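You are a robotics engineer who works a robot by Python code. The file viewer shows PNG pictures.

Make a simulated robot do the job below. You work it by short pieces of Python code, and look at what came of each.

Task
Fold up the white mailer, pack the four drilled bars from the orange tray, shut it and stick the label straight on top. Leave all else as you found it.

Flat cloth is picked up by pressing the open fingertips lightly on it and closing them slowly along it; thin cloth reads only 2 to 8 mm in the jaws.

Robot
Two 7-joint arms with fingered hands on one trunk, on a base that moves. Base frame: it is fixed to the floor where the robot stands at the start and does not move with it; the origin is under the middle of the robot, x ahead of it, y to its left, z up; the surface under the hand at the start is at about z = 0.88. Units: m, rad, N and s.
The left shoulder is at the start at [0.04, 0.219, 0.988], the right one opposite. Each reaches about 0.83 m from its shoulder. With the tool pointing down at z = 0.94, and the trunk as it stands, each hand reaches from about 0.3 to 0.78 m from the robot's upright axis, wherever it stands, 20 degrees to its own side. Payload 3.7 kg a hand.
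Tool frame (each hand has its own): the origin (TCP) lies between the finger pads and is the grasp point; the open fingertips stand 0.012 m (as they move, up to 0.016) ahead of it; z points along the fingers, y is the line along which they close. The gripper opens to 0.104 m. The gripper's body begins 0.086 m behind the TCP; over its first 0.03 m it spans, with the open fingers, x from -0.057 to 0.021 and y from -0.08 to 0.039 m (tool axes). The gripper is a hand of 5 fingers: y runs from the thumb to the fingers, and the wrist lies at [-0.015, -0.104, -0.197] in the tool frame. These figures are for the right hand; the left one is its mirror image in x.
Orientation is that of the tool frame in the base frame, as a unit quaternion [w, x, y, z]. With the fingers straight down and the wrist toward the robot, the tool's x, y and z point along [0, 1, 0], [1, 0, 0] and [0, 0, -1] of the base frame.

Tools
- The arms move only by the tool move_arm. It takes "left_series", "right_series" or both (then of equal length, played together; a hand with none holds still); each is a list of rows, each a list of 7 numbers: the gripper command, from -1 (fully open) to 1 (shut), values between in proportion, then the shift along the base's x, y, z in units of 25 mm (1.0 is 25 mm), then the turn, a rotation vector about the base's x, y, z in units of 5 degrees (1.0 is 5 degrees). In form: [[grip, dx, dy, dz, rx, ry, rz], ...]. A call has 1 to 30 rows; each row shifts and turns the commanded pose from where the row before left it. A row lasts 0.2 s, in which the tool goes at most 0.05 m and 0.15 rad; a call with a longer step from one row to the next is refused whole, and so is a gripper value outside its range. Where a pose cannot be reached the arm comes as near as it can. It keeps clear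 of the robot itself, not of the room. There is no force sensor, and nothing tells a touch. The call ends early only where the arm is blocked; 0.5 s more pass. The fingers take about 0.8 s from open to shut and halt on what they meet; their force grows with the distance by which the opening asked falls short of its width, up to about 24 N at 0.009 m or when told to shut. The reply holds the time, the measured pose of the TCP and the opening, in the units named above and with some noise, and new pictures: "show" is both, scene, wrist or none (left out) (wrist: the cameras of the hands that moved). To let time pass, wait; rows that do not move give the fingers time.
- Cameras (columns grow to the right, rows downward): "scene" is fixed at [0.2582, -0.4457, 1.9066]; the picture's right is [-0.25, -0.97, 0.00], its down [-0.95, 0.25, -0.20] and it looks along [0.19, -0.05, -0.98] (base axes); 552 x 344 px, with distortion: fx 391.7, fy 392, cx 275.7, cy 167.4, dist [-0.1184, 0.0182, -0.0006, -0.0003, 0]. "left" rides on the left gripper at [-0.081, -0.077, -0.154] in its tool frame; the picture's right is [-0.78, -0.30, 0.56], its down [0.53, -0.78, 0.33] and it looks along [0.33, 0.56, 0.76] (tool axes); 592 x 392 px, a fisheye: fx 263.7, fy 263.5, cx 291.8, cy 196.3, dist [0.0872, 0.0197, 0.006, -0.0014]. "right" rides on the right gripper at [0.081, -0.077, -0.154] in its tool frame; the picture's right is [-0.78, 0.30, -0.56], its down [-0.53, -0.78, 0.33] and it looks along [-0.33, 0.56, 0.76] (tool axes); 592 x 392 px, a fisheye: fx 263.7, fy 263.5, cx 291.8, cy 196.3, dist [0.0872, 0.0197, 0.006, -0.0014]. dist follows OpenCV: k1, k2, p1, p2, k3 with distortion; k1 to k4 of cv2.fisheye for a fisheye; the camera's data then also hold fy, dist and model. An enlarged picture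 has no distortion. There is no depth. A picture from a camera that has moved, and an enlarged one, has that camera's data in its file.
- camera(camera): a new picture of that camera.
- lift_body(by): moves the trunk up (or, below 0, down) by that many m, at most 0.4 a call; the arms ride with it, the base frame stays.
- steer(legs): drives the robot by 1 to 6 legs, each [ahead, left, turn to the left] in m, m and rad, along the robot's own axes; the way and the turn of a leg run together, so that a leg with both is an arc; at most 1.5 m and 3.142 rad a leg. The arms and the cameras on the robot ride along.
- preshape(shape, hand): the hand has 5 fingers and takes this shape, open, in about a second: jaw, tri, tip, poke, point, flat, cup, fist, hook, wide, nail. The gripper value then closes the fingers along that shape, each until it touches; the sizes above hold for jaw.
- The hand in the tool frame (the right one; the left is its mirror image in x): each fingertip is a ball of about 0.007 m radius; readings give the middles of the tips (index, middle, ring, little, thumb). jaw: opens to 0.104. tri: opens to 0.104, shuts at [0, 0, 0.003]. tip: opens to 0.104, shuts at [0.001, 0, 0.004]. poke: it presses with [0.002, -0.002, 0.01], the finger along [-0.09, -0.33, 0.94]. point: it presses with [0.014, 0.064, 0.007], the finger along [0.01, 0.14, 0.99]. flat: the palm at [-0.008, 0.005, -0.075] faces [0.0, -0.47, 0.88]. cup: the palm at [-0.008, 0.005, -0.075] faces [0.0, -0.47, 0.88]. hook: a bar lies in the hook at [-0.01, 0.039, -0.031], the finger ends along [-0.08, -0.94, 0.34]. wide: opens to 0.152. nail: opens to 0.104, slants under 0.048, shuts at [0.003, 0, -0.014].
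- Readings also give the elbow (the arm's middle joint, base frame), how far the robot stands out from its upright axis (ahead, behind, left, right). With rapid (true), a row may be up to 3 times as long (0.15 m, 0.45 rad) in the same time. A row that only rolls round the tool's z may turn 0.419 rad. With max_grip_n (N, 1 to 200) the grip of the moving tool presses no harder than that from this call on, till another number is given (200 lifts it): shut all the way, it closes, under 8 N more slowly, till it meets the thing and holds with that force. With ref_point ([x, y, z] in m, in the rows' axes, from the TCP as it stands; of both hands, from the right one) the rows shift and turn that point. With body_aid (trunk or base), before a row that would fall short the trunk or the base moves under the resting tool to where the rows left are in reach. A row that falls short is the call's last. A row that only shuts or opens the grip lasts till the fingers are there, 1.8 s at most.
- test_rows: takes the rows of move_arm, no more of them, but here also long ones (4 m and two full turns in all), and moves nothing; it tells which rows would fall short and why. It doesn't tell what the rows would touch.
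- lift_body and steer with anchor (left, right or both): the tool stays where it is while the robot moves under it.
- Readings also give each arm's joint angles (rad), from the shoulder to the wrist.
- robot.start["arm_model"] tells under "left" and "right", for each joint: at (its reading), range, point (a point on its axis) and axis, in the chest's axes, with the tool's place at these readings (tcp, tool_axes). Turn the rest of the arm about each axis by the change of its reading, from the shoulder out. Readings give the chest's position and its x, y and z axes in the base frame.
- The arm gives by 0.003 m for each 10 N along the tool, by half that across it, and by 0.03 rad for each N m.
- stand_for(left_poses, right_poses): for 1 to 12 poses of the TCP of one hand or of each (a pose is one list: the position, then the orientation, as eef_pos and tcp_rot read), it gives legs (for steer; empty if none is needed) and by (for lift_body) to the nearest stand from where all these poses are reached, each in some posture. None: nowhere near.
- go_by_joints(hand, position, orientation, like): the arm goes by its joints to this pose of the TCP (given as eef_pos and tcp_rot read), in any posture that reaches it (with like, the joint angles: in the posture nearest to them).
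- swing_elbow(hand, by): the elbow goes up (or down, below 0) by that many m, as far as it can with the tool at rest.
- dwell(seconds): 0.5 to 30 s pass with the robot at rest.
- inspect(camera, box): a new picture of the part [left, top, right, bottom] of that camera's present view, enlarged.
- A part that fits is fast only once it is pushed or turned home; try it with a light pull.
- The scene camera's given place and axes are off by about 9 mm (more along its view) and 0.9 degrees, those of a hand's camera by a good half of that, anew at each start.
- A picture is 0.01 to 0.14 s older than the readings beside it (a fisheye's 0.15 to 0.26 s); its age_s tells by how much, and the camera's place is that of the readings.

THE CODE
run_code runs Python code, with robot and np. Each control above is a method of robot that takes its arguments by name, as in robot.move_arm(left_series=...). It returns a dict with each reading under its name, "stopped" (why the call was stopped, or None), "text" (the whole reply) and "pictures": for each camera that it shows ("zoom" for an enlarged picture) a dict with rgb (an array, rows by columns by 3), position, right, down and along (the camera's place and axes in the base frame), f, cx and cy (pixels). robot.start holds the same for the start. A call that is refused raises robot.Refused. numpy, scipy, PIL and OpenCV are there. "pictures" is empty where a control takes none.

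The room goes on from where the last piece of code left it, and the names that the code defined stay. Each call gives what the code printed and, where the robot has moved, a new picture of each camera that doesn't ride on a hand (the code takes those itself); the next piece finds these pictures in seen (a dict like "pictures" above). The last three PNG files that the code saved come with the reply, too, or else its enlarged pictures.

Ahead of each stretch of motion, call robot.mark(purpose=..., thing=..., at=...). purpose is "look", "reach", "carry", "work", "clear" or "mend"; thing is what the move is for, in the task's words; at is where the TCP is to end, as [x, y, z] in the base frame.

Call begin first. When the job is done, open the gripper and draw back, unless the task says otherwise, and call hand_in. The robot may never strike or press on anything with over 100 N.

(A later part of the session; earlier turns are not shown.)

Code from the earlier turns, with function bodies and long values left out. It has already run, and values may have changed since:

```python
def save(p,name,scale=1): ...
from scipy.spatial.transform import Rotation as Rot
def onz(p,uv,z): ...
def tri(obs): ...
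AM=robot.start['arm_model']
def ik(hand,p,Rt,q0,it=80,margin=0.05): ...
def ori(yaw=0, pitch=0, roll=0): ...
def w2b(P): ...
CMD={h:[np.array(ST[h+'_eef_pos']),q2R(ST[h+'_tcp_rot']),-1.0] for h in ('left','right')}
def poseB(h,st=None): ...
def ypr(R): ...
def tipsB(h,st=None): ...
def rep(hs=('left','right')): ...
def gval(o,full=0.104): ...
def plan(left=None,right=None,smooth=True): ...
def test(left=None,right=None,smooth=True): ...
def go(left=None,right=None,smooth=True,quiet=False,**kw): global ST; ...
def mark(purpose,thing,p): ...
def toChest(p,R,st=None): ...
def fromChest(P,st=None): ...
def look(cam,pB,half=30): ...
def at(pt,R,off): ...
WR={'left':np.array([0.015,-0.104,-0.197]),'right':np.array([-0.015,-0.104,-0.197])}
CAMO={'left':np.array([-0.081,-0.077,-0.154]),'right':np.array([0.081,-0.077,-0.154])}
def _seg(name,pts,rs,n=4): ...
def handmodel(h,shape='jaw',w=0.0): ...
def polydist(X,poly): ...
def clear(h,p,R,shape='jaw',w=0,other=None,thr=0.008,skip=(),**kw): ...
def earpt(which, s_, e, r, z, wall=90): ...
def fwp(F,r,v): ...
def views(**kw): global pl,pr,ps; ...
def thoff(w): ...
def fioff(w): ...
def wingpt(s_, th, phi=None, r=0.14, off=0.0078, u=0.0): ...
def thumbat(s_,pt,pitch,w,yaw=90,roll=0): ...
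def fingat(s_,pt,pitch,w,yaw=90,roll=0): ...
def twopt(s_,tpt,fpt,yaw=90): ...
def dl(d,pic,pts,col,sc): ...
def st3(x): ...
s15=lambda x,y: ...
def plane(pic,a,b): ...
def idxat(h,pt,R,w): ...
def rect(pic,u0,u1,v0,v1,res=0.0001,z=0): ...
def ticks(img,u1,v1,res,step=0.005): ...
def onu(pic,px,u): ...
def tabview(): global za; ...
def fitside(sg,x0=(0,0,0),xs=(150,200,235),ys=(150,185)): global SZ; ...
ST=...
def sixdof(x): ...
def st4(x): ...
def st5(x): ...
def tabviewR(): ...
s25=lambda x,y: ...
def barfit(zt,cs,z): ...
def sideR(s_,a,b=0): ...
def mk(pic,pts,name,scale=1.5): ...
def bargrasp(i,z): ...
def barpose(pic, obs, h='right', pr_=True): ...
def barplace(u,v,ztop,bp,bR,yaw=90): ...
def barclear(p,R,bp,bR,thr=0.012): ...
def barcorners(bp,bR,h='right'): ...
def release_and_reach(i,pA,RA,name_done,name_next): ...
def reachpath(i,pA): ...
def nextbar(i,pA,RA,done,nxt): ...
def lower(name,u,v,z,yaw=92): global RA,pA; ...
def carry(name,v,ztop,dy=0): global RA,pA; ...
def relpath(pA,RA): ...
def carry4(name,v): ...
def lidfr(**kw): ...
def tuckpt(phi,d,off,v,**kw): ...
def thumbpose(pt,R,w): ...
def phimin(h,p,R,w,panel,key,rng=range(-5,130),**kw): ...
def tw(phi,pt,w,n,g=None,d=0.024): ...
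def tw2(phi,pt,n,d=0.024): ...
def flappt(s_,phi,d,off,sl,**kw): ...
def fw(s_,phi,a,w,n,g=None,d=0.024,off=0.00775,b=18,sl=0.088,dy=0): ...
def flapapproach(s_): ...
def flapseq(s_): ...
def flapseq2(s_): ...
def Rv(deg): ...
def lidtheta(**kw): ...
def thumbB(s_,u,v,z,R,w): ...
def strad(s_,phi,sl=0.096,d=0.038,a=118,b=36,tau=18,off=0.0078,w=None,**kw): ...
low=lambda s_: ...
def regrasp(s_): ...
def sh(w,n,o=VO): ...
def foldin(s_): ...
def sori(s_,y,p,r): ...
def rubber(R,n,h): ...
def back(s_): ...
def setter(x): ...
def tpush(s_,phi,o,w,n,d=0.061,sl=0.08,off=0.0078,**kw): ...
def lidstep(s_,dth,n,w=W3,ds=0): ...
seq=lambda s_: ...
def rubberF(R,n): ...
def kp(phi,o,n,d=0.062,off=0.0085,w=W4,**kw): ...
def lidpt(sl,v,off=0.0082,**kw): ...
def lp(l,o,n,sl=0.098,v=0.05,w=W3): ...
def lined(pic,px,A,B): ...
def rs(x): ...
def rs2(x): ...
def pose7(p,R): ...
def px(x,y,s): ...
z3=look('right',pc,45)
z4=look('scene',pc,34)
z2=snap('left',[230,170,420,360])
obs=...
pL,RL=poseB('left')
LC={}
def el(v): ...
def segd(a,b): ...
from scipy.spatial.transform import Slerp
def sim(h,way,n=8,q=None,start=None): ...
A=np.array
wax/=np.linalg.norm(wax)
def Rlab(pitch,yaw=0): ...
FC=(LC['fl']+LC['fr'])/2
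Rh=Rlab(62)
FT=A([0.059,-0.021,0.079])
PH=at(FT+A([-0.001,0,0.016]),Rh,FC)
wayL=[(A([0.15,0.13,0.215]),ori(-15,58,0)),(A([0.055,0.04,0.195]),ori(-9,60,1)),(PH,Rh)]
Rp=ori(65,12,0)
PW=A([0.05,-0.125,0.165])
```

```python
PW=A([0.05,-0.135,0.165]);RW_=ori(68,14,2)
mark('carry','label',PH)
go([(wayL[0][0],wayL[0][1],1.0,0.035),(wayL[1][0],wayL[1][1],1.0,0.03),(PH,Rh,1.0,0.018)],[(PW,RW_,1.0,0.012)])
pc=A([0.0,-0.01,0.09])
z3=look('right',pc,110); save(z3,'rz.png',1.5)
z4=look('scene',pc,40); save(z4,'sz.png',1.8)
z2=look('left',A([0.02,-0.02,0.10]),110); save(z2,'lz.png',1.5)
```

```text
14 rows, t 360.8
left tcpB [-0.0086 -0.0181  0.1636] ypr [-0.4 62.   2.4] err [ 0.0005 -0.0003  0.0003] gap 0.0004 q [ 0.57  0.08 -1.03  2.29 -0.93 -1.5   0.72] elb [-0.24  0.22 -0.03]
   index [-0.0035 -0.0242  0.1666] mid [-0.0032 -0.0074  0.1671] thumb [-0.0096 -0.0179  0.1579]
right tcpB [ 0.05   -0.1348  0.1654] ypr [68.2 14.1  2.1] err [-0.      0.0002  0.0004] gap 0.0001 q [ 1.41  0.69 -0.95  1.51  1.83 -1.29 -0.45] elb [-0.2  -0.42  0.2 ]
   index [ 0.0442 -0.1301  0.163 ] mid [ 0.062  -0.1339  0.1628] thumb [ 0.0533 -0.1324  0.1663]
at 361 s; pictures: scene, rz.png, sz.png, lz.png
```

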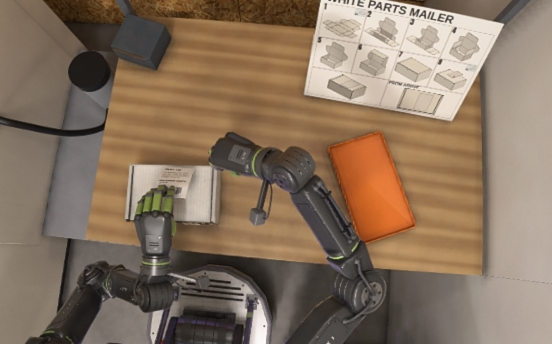

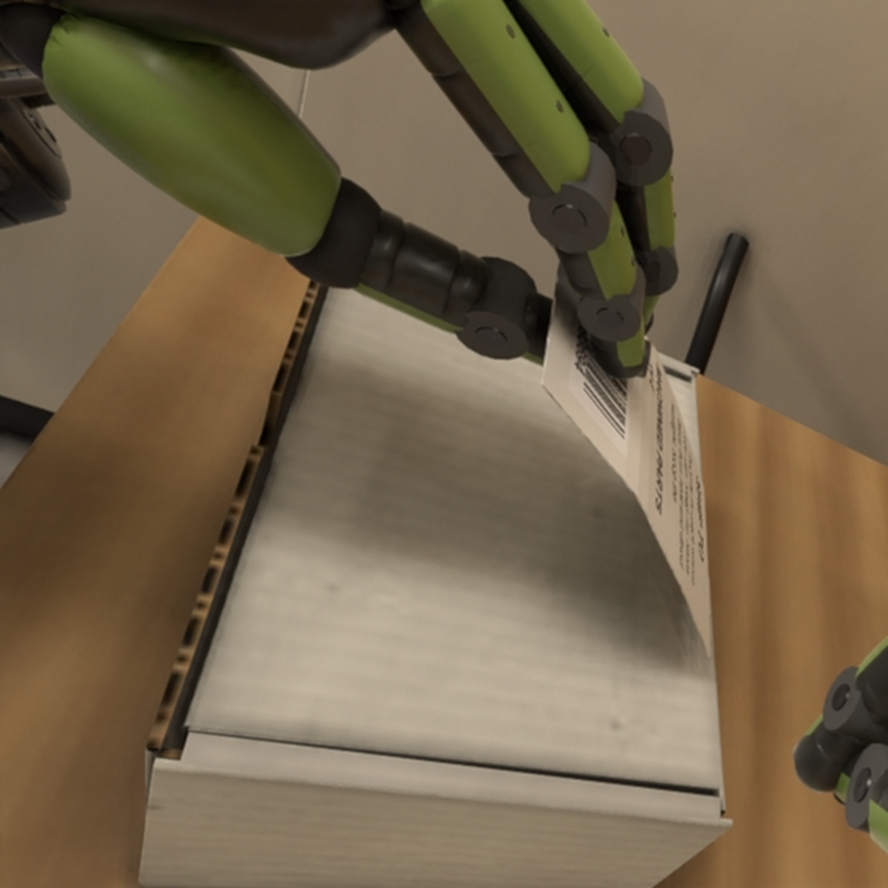

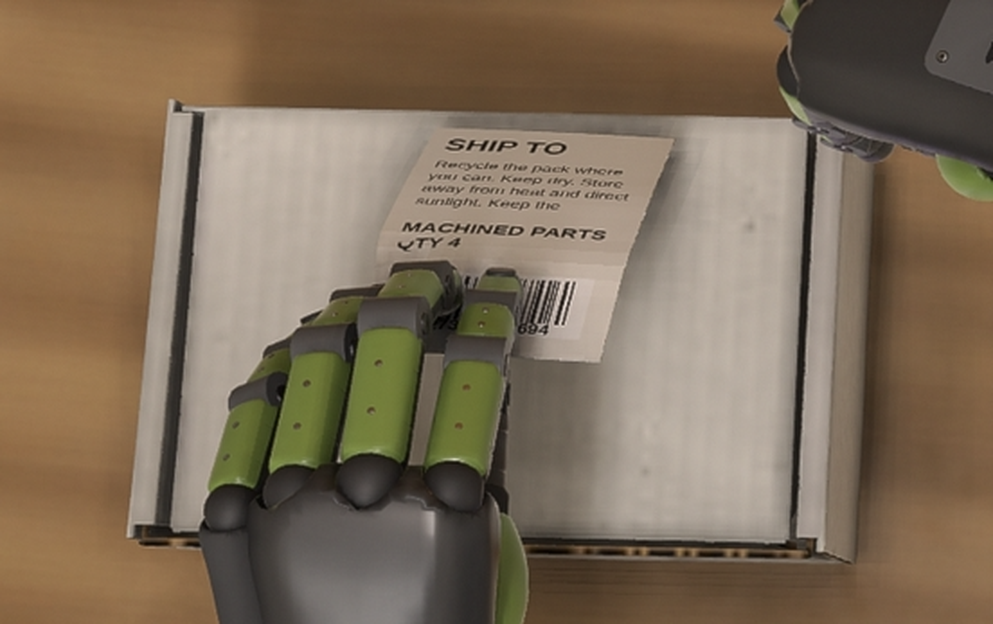

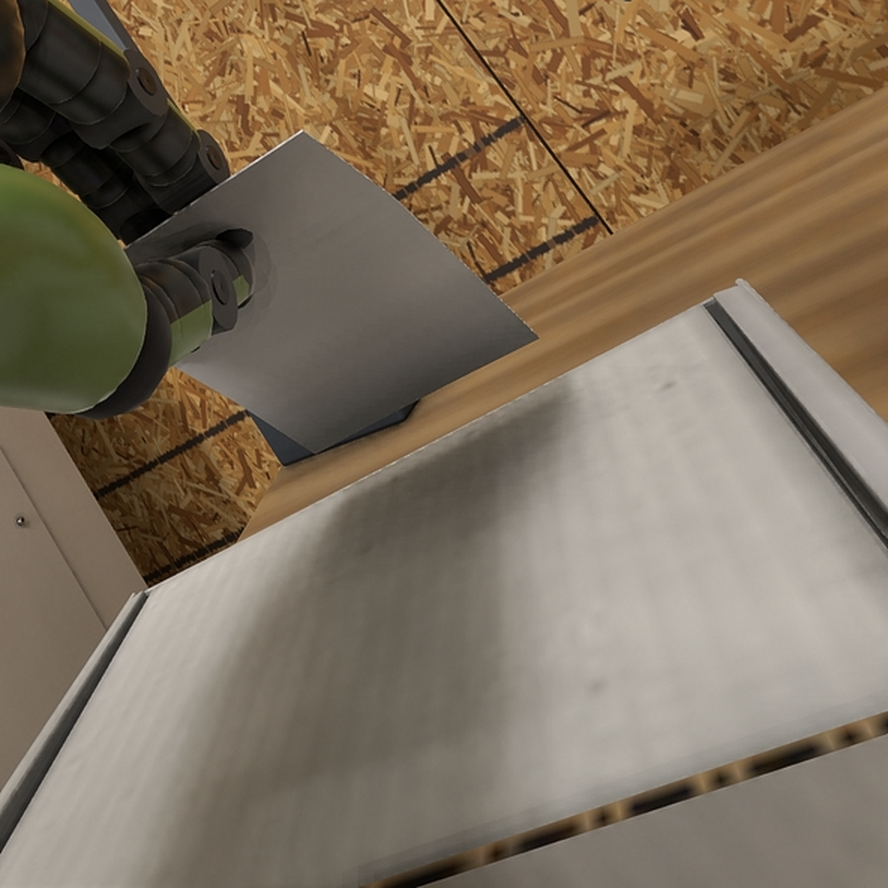

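```python
S=lambda x,y:(z4,px(x,y,1.8));Lf=lambda x,y:(z2,px(x,y,1.5));Rt=lambda x,y:(z3,px(x,y,1.5))
obs={'nr':[Lf(302,130),Rt(542,383),S(601,361)],'kr':[Lf(398,199),Rt(635,493),S(630,255)],'fr':[Lf(538,338),Rt(711,659),S(675,139)],'fl':[Lf(314,453),S(432,128)],'fr2':[Lf(538,338),S(675,139)],
'lid_br':[Lf(703,304),Rt(719,791),S(808,118)],'lid_br2':[Lf(703,304),S(808,118)],'lid_bl':[Lf(148,596),S(205,110)],'lid_fr':[Rt(187,729),S(789,543)]}
pL,RL=poseB('left');M={}
for k,o in obs.items():
    X,e=tri(o);M[k]=w2b(X);print(k,M[k],np.round(e,4),'tool',RL.T@(M[k]-pL))
print('near seg',el(M['kr']-M['nr']),'far seg',el(M['fr']-M['kr']),'far edge',el(M['fl']-M['fr2']),'lid back',el(M['lid_bl']-M['lid_br2']),'lid right',el(M['lid_br']-M['lid_fr']))
for nm,q in (('bl',S(205,110)),('fl',S(170,530)),('fr',S(789,543)),('br',S(808,118))): print(nm,w2b(onz(q[0],q[1],0.882+0.078)[0]))
```

```text
nr [-0.0223 -0.0573  0.1722] [0.0007 0.0012 0.0008] tool [-0.0388  0.0028 -0.0167]
kr [ 0.0101 -0.0577  0.149 ] [0.0003 0.0014 0.0014] tool [-0.04   -0.0024  0.0228]
fr [ 0.0586 -0.0582  0.0926] [0.0011 0.0018 0.0011] tool [-0.0426 -0.0295  0.0921]
fl [0.0592 0.0188 0.0945] [0.0004 0.0004] tool [ 0.0345 -0.0307  0.0928]
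fr2 [ 0.0574 -0.0577  0.0935] [0.0002 0.0002] tool [-0.042  -0.0292  0.0906]
lid_br [ 0.0683 -0.0974  0.0775] [0.0009 0.0011 0.0002] tool [-0.0823 -0.0367  0.1073]
lid_br2 [ 0.0684 -0.0971  0.078 ] [0.0003 0.0003] tool [-0.0819 -0.0362  0.1071]
lid_bl [0.0655 0.0998 0.0777] [0.0019 0.0019] tool [ 0.1147 -0.0459  0.1073]
lid_fr [-0.0669 -0.097   0.0702] [0.0012 0.0012] tool [-0.0832 -0.1065 -0.0088]
near seg (np.float64(-35.6), np.float64(-0.8), np.float64(0.0399)) far seg (np.float64(-49.3), np.float64(-0.6), np.float64(0.0744)) far edge (np.float64(0.7), np.float64(88.7), np.float64(0.0766)) lid back (np.float64(-0.1), np.float64(90.8), np.float64(0.1969)) lid right (np.float64(3.1), np.float64(-0.2), np.float64(0.1355))
bl [0.0665 0.098  0.078 ]
fl [-0.0687  0.0963  0.078 ]
fr [-0.0685 -0.0987  0.078 ]
br [ 0.0683 -0.0974  0.078 ]
at 361 s; pictures: none, as the robot has not moved
```

```python
FC=(RL.T@((M['fl']+M['fr2']+M['fl']+M['fr'])/4-pL))
Rh2=Rot.from_euler('z',1.6,degrees=True).as_matrix()@Rot.from_euler('x',-0.4,degrees=True).as_matrix()@RL
hd=A([np.cos(np.radians(.6)),np.sin(np.radians(.6)),0])
FT=A([0.0575,-0.0203,0.0785])
Pt=at(FT,Rh2,FC);print(Pt,ypr(Rh2))
def lay(u,z): 
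    p=Pt+hd*(u-Pt[0]);p[2]=z;return p
E0=pL-w2b(CMD['left'][0])
way=[(Pt+A([0,0,0.004]),Rh2,1.0,0.007),(lay(-0.0225,0.134),Rh2,1.0,0.008),(lay(-0.030,0.12),Rh2,1.0,0.008),(lay(-0.034,0.106),Rh2,1.0,0.007)]
mark('carry','label',way[-1][0])
test(way,None)
go(way,None)
pc=A([0.0,-0.01,0.085])
z3=look('right',pc,110); save(z3,'rz.png',1.5)
z4=look('scene',pc,40); save(z4,'sz.png',1.8)
z2=look('left',A([0.0,-0.03,0.085]),90); save(z2,'lz.png',1.5)
```

```text
[-0.0097 -0.0203  0.1483] [ 1.1755 62.0186  2.0401]
9 rows: every row is in reach
left fingertips at the last pose, as now bent (base frame): [[0.408, -0.258, 0.991], [0.413, -0.241, 0.992], [0.412, -0.224, 0.991], [0.407, -0.208, 0.998], [0.405, -0.25, 0.983]]
9 rows, t 362.9
left tcpB [-0.0337 -0.0207  0.1055] ypr [ 1.1 61.9  2. ] err [ 0.0003 -0.0002 -0.0005] gap 0.0005 q [ 0.44  0.13 -1.16  2.25 -1.12 -1.49  0.88] elb [-0.27  0.23 -0.06]
   index [-0.0284 -0.0266  0.1086] mid [-0.0285 -0.0098  0.1089] thumb [-0.0347 -0.0205  0.0998]
at 363 s; pictures: scene, rz.png, sz.png, lz.png
```

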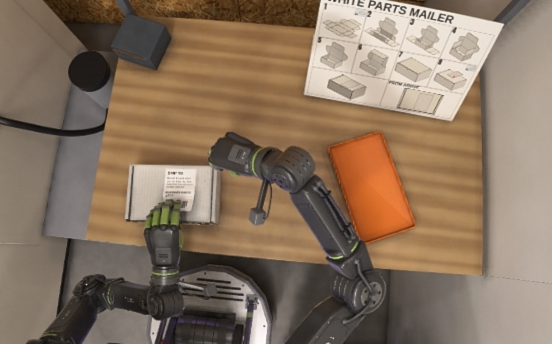

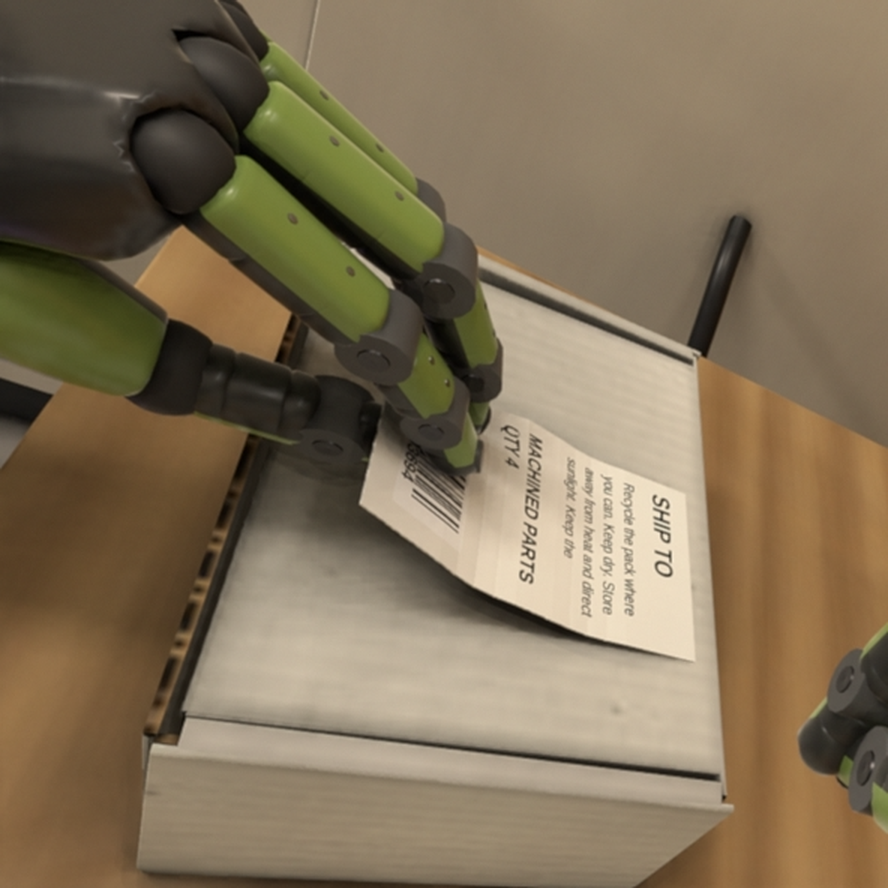

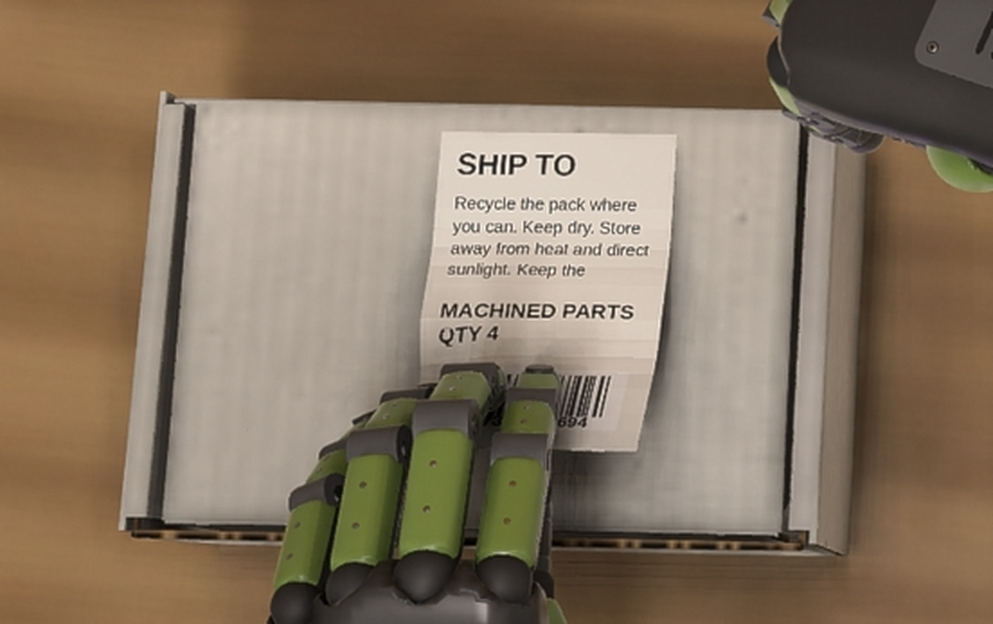

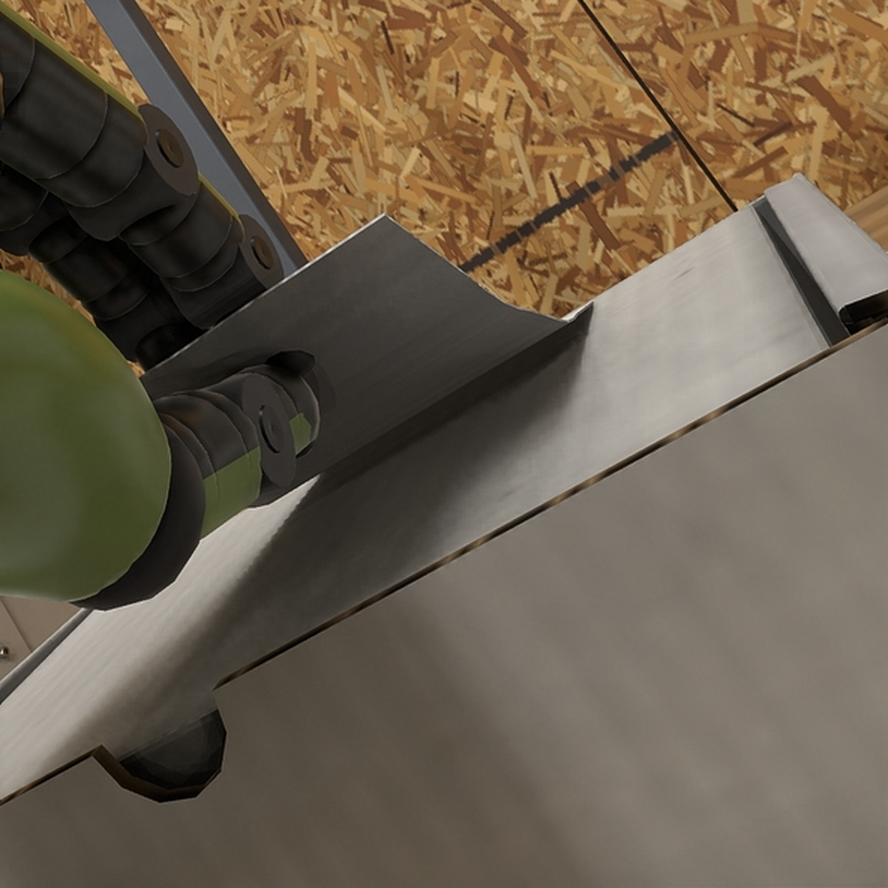

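```python
for nm,q in (('lab fl',S(443,131)),('lab fr',S(677,134)),('lid bl',S(196,101)),('lid br',S(800,111))): print(nm,w2b(onz(q[0],q[1],0.882+0.079)[0]))
Rp=ori(75,12,0)
PP=A([0.036,-0.0235,0.0850])
pL,RL=poseB('left')
print(clear('right',PP,Rp,'jaw',0,other=('left',pL,RL,'jaw',0)))
way=[(A([0.039,-0.04,0.118]),Rp,1.0,0.03),(PP+A([0,0,0.010]),Rp,1.0,0.015),(PP,Rp,1.0,0.004),(PP,Rp,1.0,-2)]
r=test(None,way)
if 'every row' in r['text']:
    mark('work','label',PP)
    go(None,way)
    z3=look('right',A([0.02,-0.02,0.08]),90); save(z3,'rz.png',1.5)
    z4=look('scene',pc,40); save(z4,'sz.png',1.8)
    z2=look('left',A([0.0,-0.03,0.085]),90); save(z2,'lz.png',1.5)
```

```text
lab fl [0.0586 0.0174 0.079 ]
lab fr [ 0.0593 -0.0582  0.079 ]
lid bl [0.0666 0.0979 0.079 ]
lid br [ 0.0678 -0.0975  0.079 ]
ring/B:2(z87) index/lid:-4(z83) middle/lid:-4(z83) ring/lid:0(z87) thumb/lid:-6(z80) | other index-middle 44
10 rows: every row is in reach
right fingertips at the last pose, as now bent (base frame): [[0.467, -0.265, 0.965], [0.484, -0.272, 0.965], [0.498, -0.282, 0.969], [0.511, -0.29, 0.981], [0.475, -0.269, 0.968]]
10 rows, t 365.2
right tcpB [ 0.0354 -0.0201  0.0902] ypr [75.3 12.3 -0.1] err [-0.0006  0.0034  0.0052] gap 0.0001 q [ 1.33  0.49 -1.09  1.57  1.67 -1.13 -0.41] elb [-0.17 -0.37  0.17]
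   index [ 0.0292 -0.0163  0.0875] mid [ 0.0467 -0.018   0.0888] thumb [ 0.0384 -0.0173  0.0911]
at 365 s; pictures: scene, rz.png, sz.png, lz.png
```

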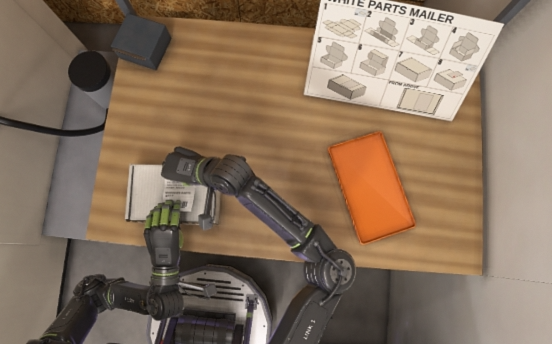

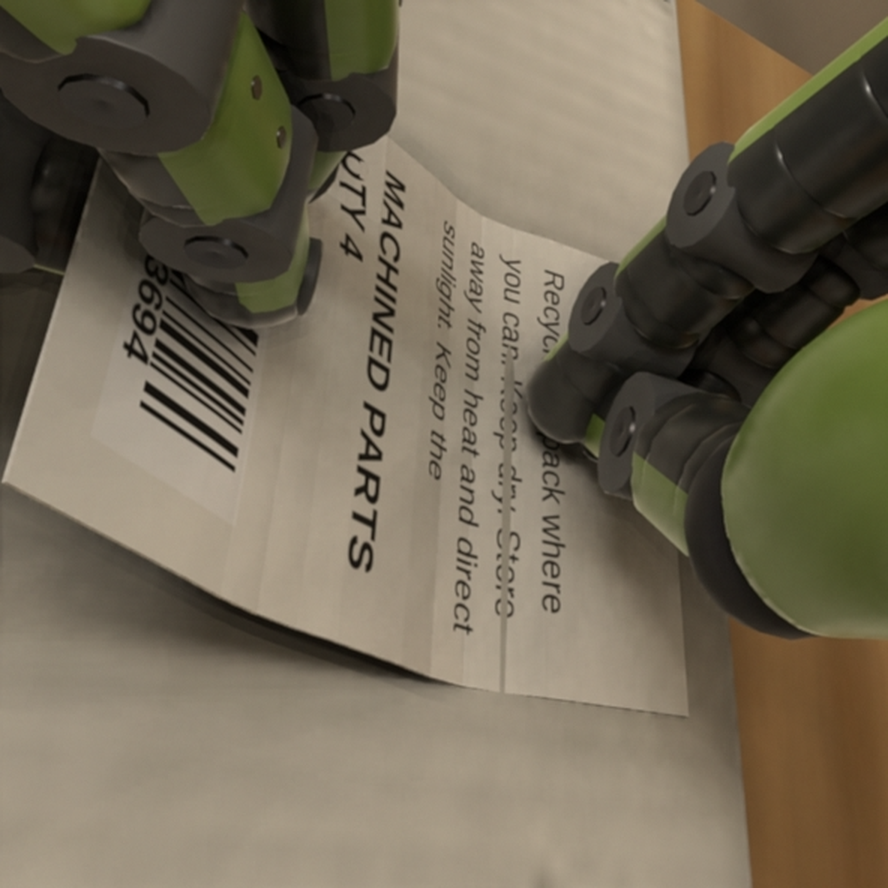

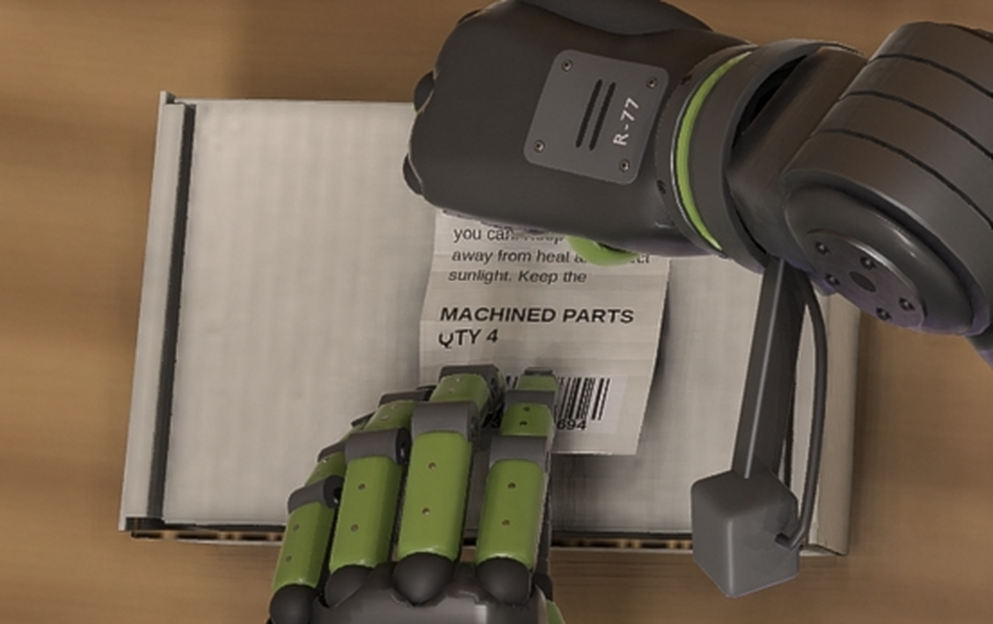

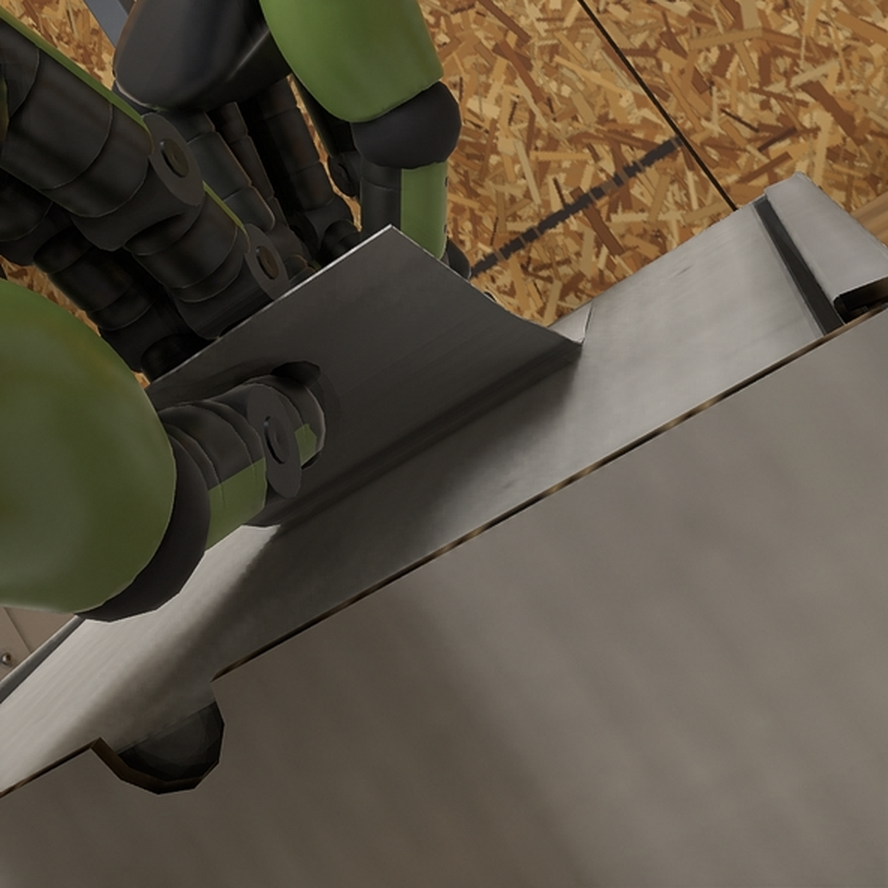

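```python
pC=w2b(CMD['left'][0])
wl=[(pC+A([-0.002,0,0.004]),Rh2),(A([-0.068,-0.020,0.111]),Rh2),(A([-0.055,0.035,0.145]),ori(13,60,0)),(A([0.0,0.13,0.17]),ori(14,55,0)),(A([0.06,0.20,0.185]),ori(5,50,0))]
sim('left',wl)
pR,RR=poseB('right')
for p,R in wl: print(clear('left',p,R,'jaw',0.016,other=('right',pR,RR,'jaw',0),thr=0.012),p+R@CAMO['left'])
print(clear('right',A([-0.04,-0.022,0.087]),Rp,'jaw',0,other=('left',wl[-1][0],wl[-1][1],'jaw',0.1)))
g=gval(0.016)
wayL=[(wl[0][0],wl[0][1],g,-3),(wl[1][0],wl[1][1],g,0.012),(wl[2][0],wl[2][1],gval(0.03),0.025),(wl[3][0],wl[3][1],gval(0.06),0.035),(wl[4][0],wl[4][1],-1,0.035)]
test(wayL,None);
```

```text
[-0.036 -0.021  0.11 ] [ 0.44  0.12 -1.17  2.26 -1.12 -1.49  0.86] e 0.0000 m 0.26 elb [-0.27  0.23 -0.06] wr [-0.26 -0.01  0.11] table dist 0.134
[-0.068 -0.02   0.111] [ 0.4   0.1  -1.24  2.31 -1.21 -1.55  0.82] e 0.0000 m 0.20 elb [-0.28  0.22 -0.07] wr [-0.29 -0.01  0.11] table dist 0.137
[-0.055  0.035  0.145] [ 0.44  0.03 -1.11  2.37 -1.25 -1.68  0.67] e 0.0000 m 0.15 elb [-0.27  0.2  -0.06] wr [-0.28 -0.    0.15] table dist 0.140
[0.   0.13 0.17] [ 0.47  0.13 -0.67  2.46 -0.84 -1.59  0.52] e 0.0073 m 0.05 elb [-0.25  0.24 -0.05] wr [-0.22  0.09  0.2 ] table dist 0.115
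[0.06  0.2   0.185] [ 0.5   0.22 -0.14  2.42 -0.16 -1.43  0.3 ] e 0.0000 m 0.05 elb [-0.24  0.28 -0.04] wr [-0.16  0.2   0.23] table dist 0.096
thumb/F:7(z94) thumb/lid:7(z94) thumb/tuck:7(z94) | other index-thumb 41 [-0.2064 -0.1051  0.1114]
thumb/F:10(z95) thumb/lid:11(z95) thumb/tuck:11(z95) | other palm-cam 62 [-0.2384 -0.1046  0.1124]
 | other index-palm 62 [-0.2042 -0.0826  0.1553]
 | other cam-cam 84 [-0.1457  0.0102  0.1953]
 | other cam-palm 137 [-0.0998  0.1047  0.225 ]
index/lid:-2(z85) middle/lid:-2(z85) ring/lid:3(z89) thumb/lid:-4(z82) | other palm-cam 96
15 rows: every row is in reach
left fingertips at the last pose, as now bent (base frame): [[0.56, -0.071, 1.069], [0.563, -0.054, 1.069], [0.561, -0.037, 1.069], [0.556, -0.021, 1.077], [0.554, -0.063, 1.062]]
at 365 s; pictures: scene
```

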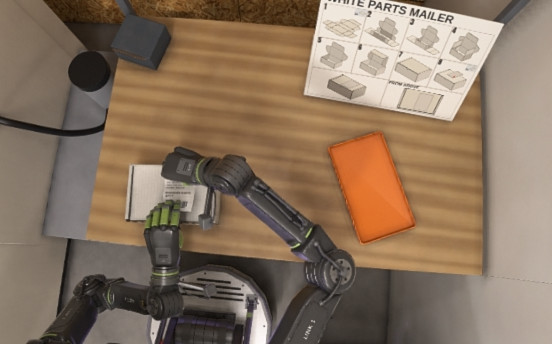

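```python
mark('clear','label',wl[1][0])
go(wayL[:2],None)
z3=look('right',A([0.0,-0.02,0.08]),110); save(z3,'rz.png',1.5)
z2=look('left',A([0.0,-0.03,0.085]),90); save(z2,'lz.png',1.5)
rep(('right',))
```

```text
6 rows, t 367.4
left tcpB [-0.0686 -0.0194  0.1113] ypr [ 1.2 62.   2.1] err [-0.0006  0.0006  0.0003] gap 0.0149 q [ 0.39  0.1  -1.23  2.32 -1.21 -1.54  0.82] elb [-0.29  0.22 -0.07]
   index [-0.0582 -0.0253  0.1221] mid [-0.0575 -0.009   0.1233] thumb [-0.0732 -0.0181  0.0939]
right tcpB [ 0.0351 -0.0203  0.0901] ypr [75.3 12.3 -0.1] err [-0.0009  0.0032  0.0051] gap 0.0001 q [ 1.33  0.49 -1.09  1.57  1.67 -1.13 -0.41] elb [-0.17 -0.37  0.17]
   index [ 0.0289 -0.0165  0.0874] mid [ 0.0464 -0.0182  0.0887] thumb [ 0.0381 -0.0175  0.091 ]
at 367 s; pictures: scene, rz.png, lz.png
```

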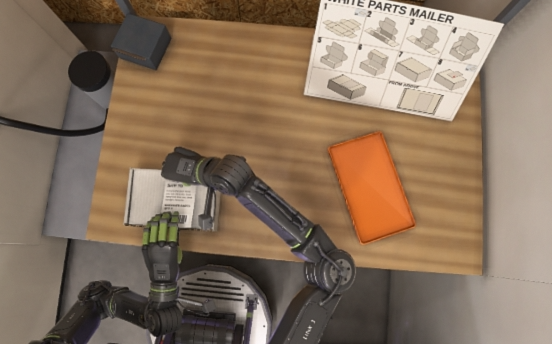

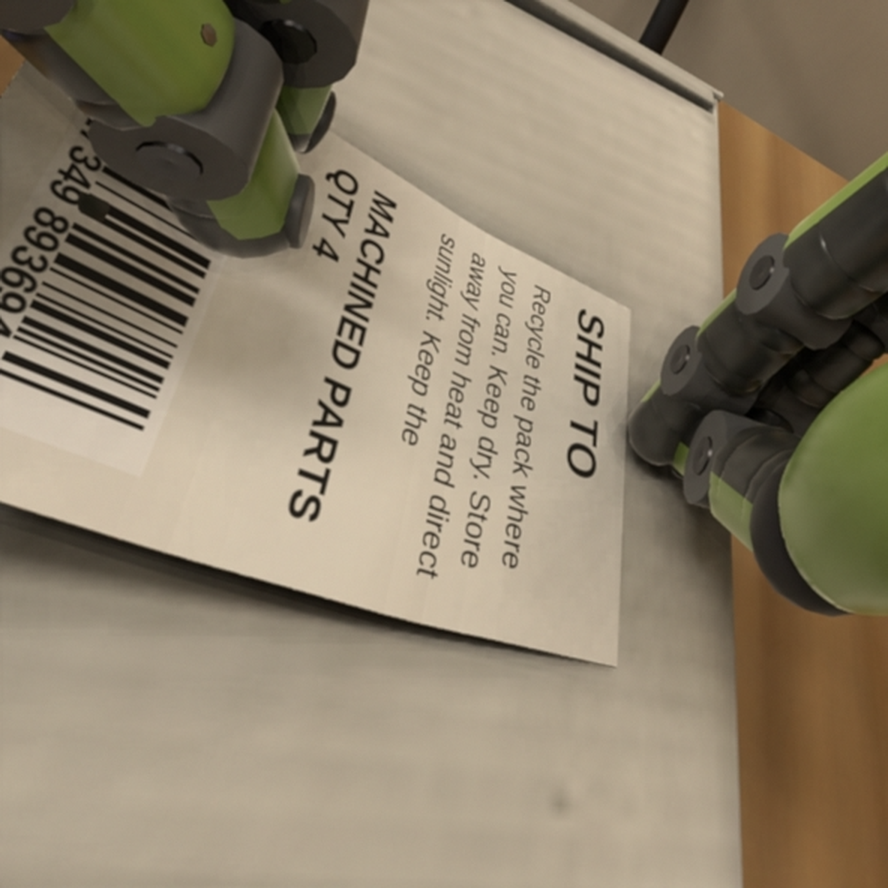

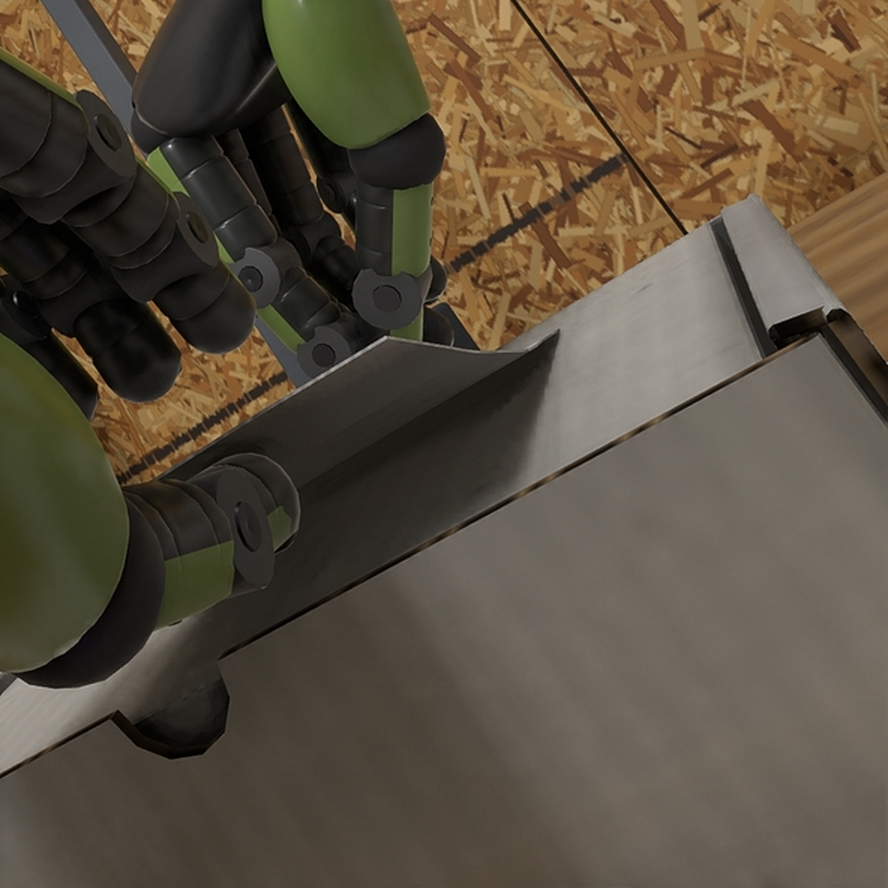

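```python
z4=look('scene',A([-0.01,-0.01,0.085]),40); save(z4,'sz.png',1.8)
th=tipsB('left')[4]
z3=look('right',th+A([0.02,-0.01,0]),100); save(z3,'rz.png',1.5)
z2=look('left',th+A([0.01,-0.01,0]),45); save(z2,'lz.png',1.5)
print(np.array(ST['left_fingertips']))
```

```text
[[-0.0057  0.0146  0.0039]
 [ 0.0106  0.0156  0.0045]
 [ 0.0267  0.0144  0.0004]
 [ 0.0421  0.018  -0.0116]
 [ 0.0007 -0.0175  0.0042]]
at 367 s; pictures: sz.png, rz.png, lz.png
```

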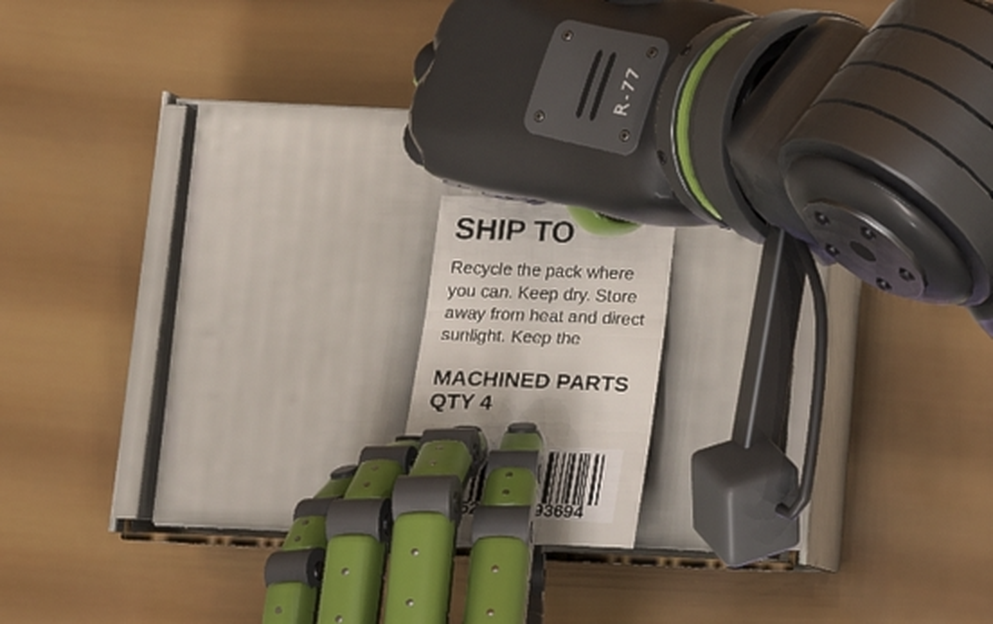

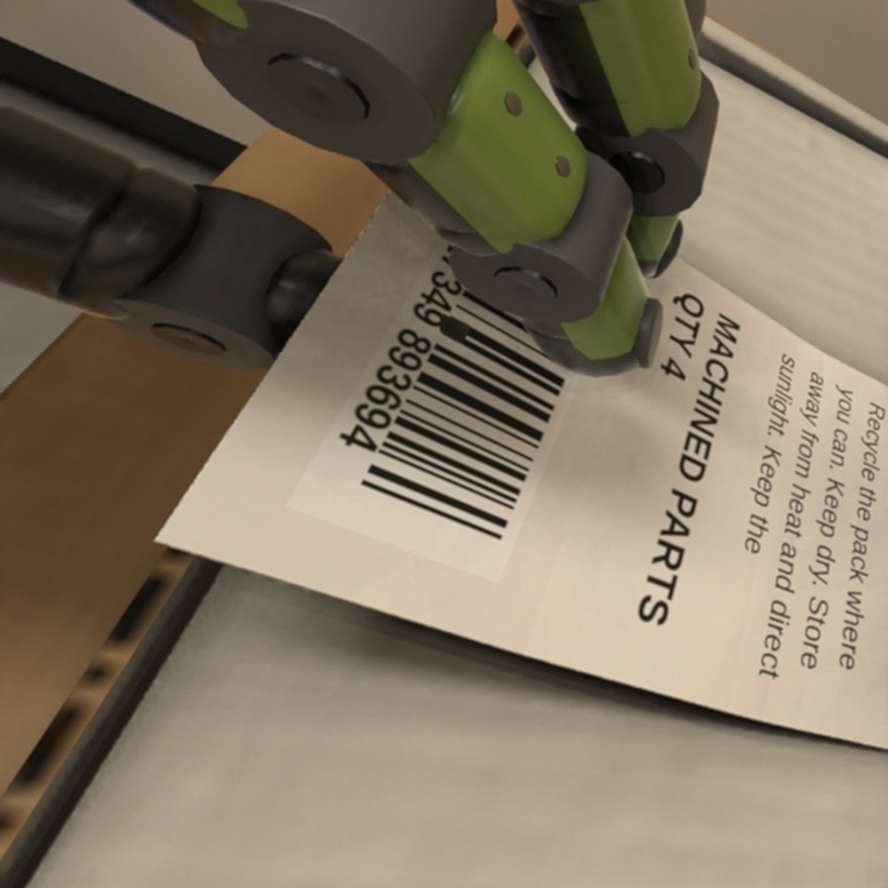

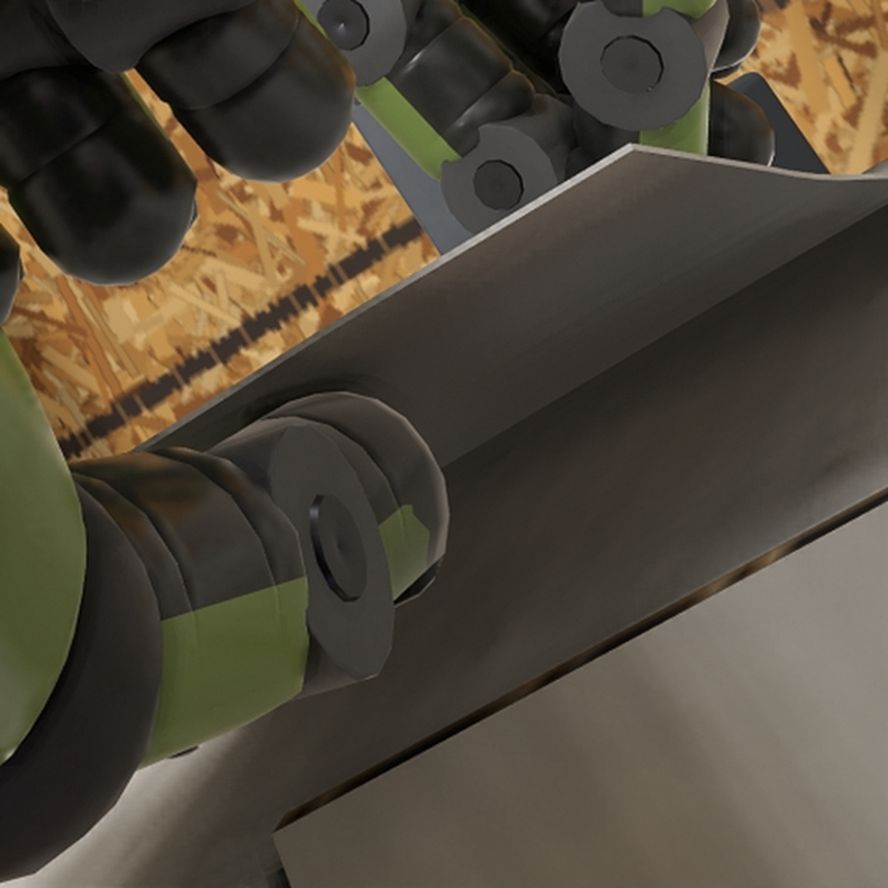

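```python
S=lambda x,y:(z4,px(x,y,1.8));Lf=lambda x,y:(z2,px(x,y,1.5));Rt=lambda x,y:(z3,px(x,y,1.5))
X,e=tri([Lf(632,144),Rt(156,541),S(632,549)]);NR=w2b(X);print('nr',NR,e)
for z in (0.099,0.100,0.101,0.102): print('spot',w2b(onz(z3,px(457,326,1.5),0.882+z)[0]))
print('thumb',th)
for nm,q in (('lab fl',S(442,196)),('lab r',S(673,229)),('lid bl',S(197,102)),('lid back',S(405,110)),('lid fl',S(153,524)),('lid front',S(690,552))): print(nm,w2b(onz(q[0],q[1],0.882+0.0785)[0]))
PS_,RW2=plan([(A([-0.07,-0.02,0.115]),Rh2,0.5,-3),(A([-0.10,-0.02,0.115]),Rh2,0.5,0.012)],None);print(np.round(RW2['left'],2))
```

```text
nr [-0.0828 -0.0585  0.1051] [np.float64(0.0010173996283542178), np.float64(0.0015235580748432303), np.float64(0.0017073360080712197)]
spot [-0.0672 -0.018   0.099 ]
spot [-0.0672 -0.0186  0.1   ]
spot [-0.0671 -0.0193  0.101 ]
spot [-0.067 -0.02   0.102]
thumb [-0.0732 -0.0181  0.0939]
lab fl [0.0274 0.0156 0.0785]
lab r [ 0.0183 -0.0592  0.0785]
lid bl [0.0563 0.097  0.0785]
lid back [0.0552 0.0297 0.0785]
lid fl [-0.0789  0.0982  0.0785]
lid front [-0.084  -0.0708  0.0785]
[[ 0.63 -0.01  0.    0.07 -0.   -0.    0.  ]
 [ 0.57 -0.02  0.01  0.06  0.   -0.   -0.  ]
 [ 0.52 -0.04  0.01  0.03  0.    0.   -0.  ]
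 [ 0.5  -0.15  0.04  0.   -0.   -0.   -0.  ]
 [ 0.5  -0.44  0.12  0.    0.    0.    0.  ]
 [ 0.5  -0.58  0.16  0.    0.    0.    0.  ]]
at 367 s; pictures: none, as the robot has not moved
```

```python
PR1=A([0.030,-0.024,0.108])
mark('mend','label',PR1)
go(None,[(PR1,Rp,1.0,0.009)])
z4a=look('scene',A([-0.01,-0.01,0.085]),40); save(z4a,'sz0.png',1.8)
z3=look('right',A([0.0,-0.02,0.08]),110); save(z3,'rz.png',1.5)
z2=look('left',A([0.0,-0.03,0.085]),90); save(z2,'lz.png',1.5)
```

```text
3 rows, t 368.5
right tcpB [ 0.0308 -0.0218  0.1095] ypr [75.2 12.1  0.1] err [0.0008 0.0022 0.0015] gap 0.0001 q [ 1.36  0.49 -1.07  1.59  1.68 -1.16 -0.38] elb [-0.17 -0.37  0.17]
   index [ 0.0245 -0.0179  0.1068] mid [ 0.0422 -0.0197  0.1069] thumb [ 0.0338 -0.0189  0.1103]
at 368 s; pictures: scene, sz0.png, rz.png, lz.png
```

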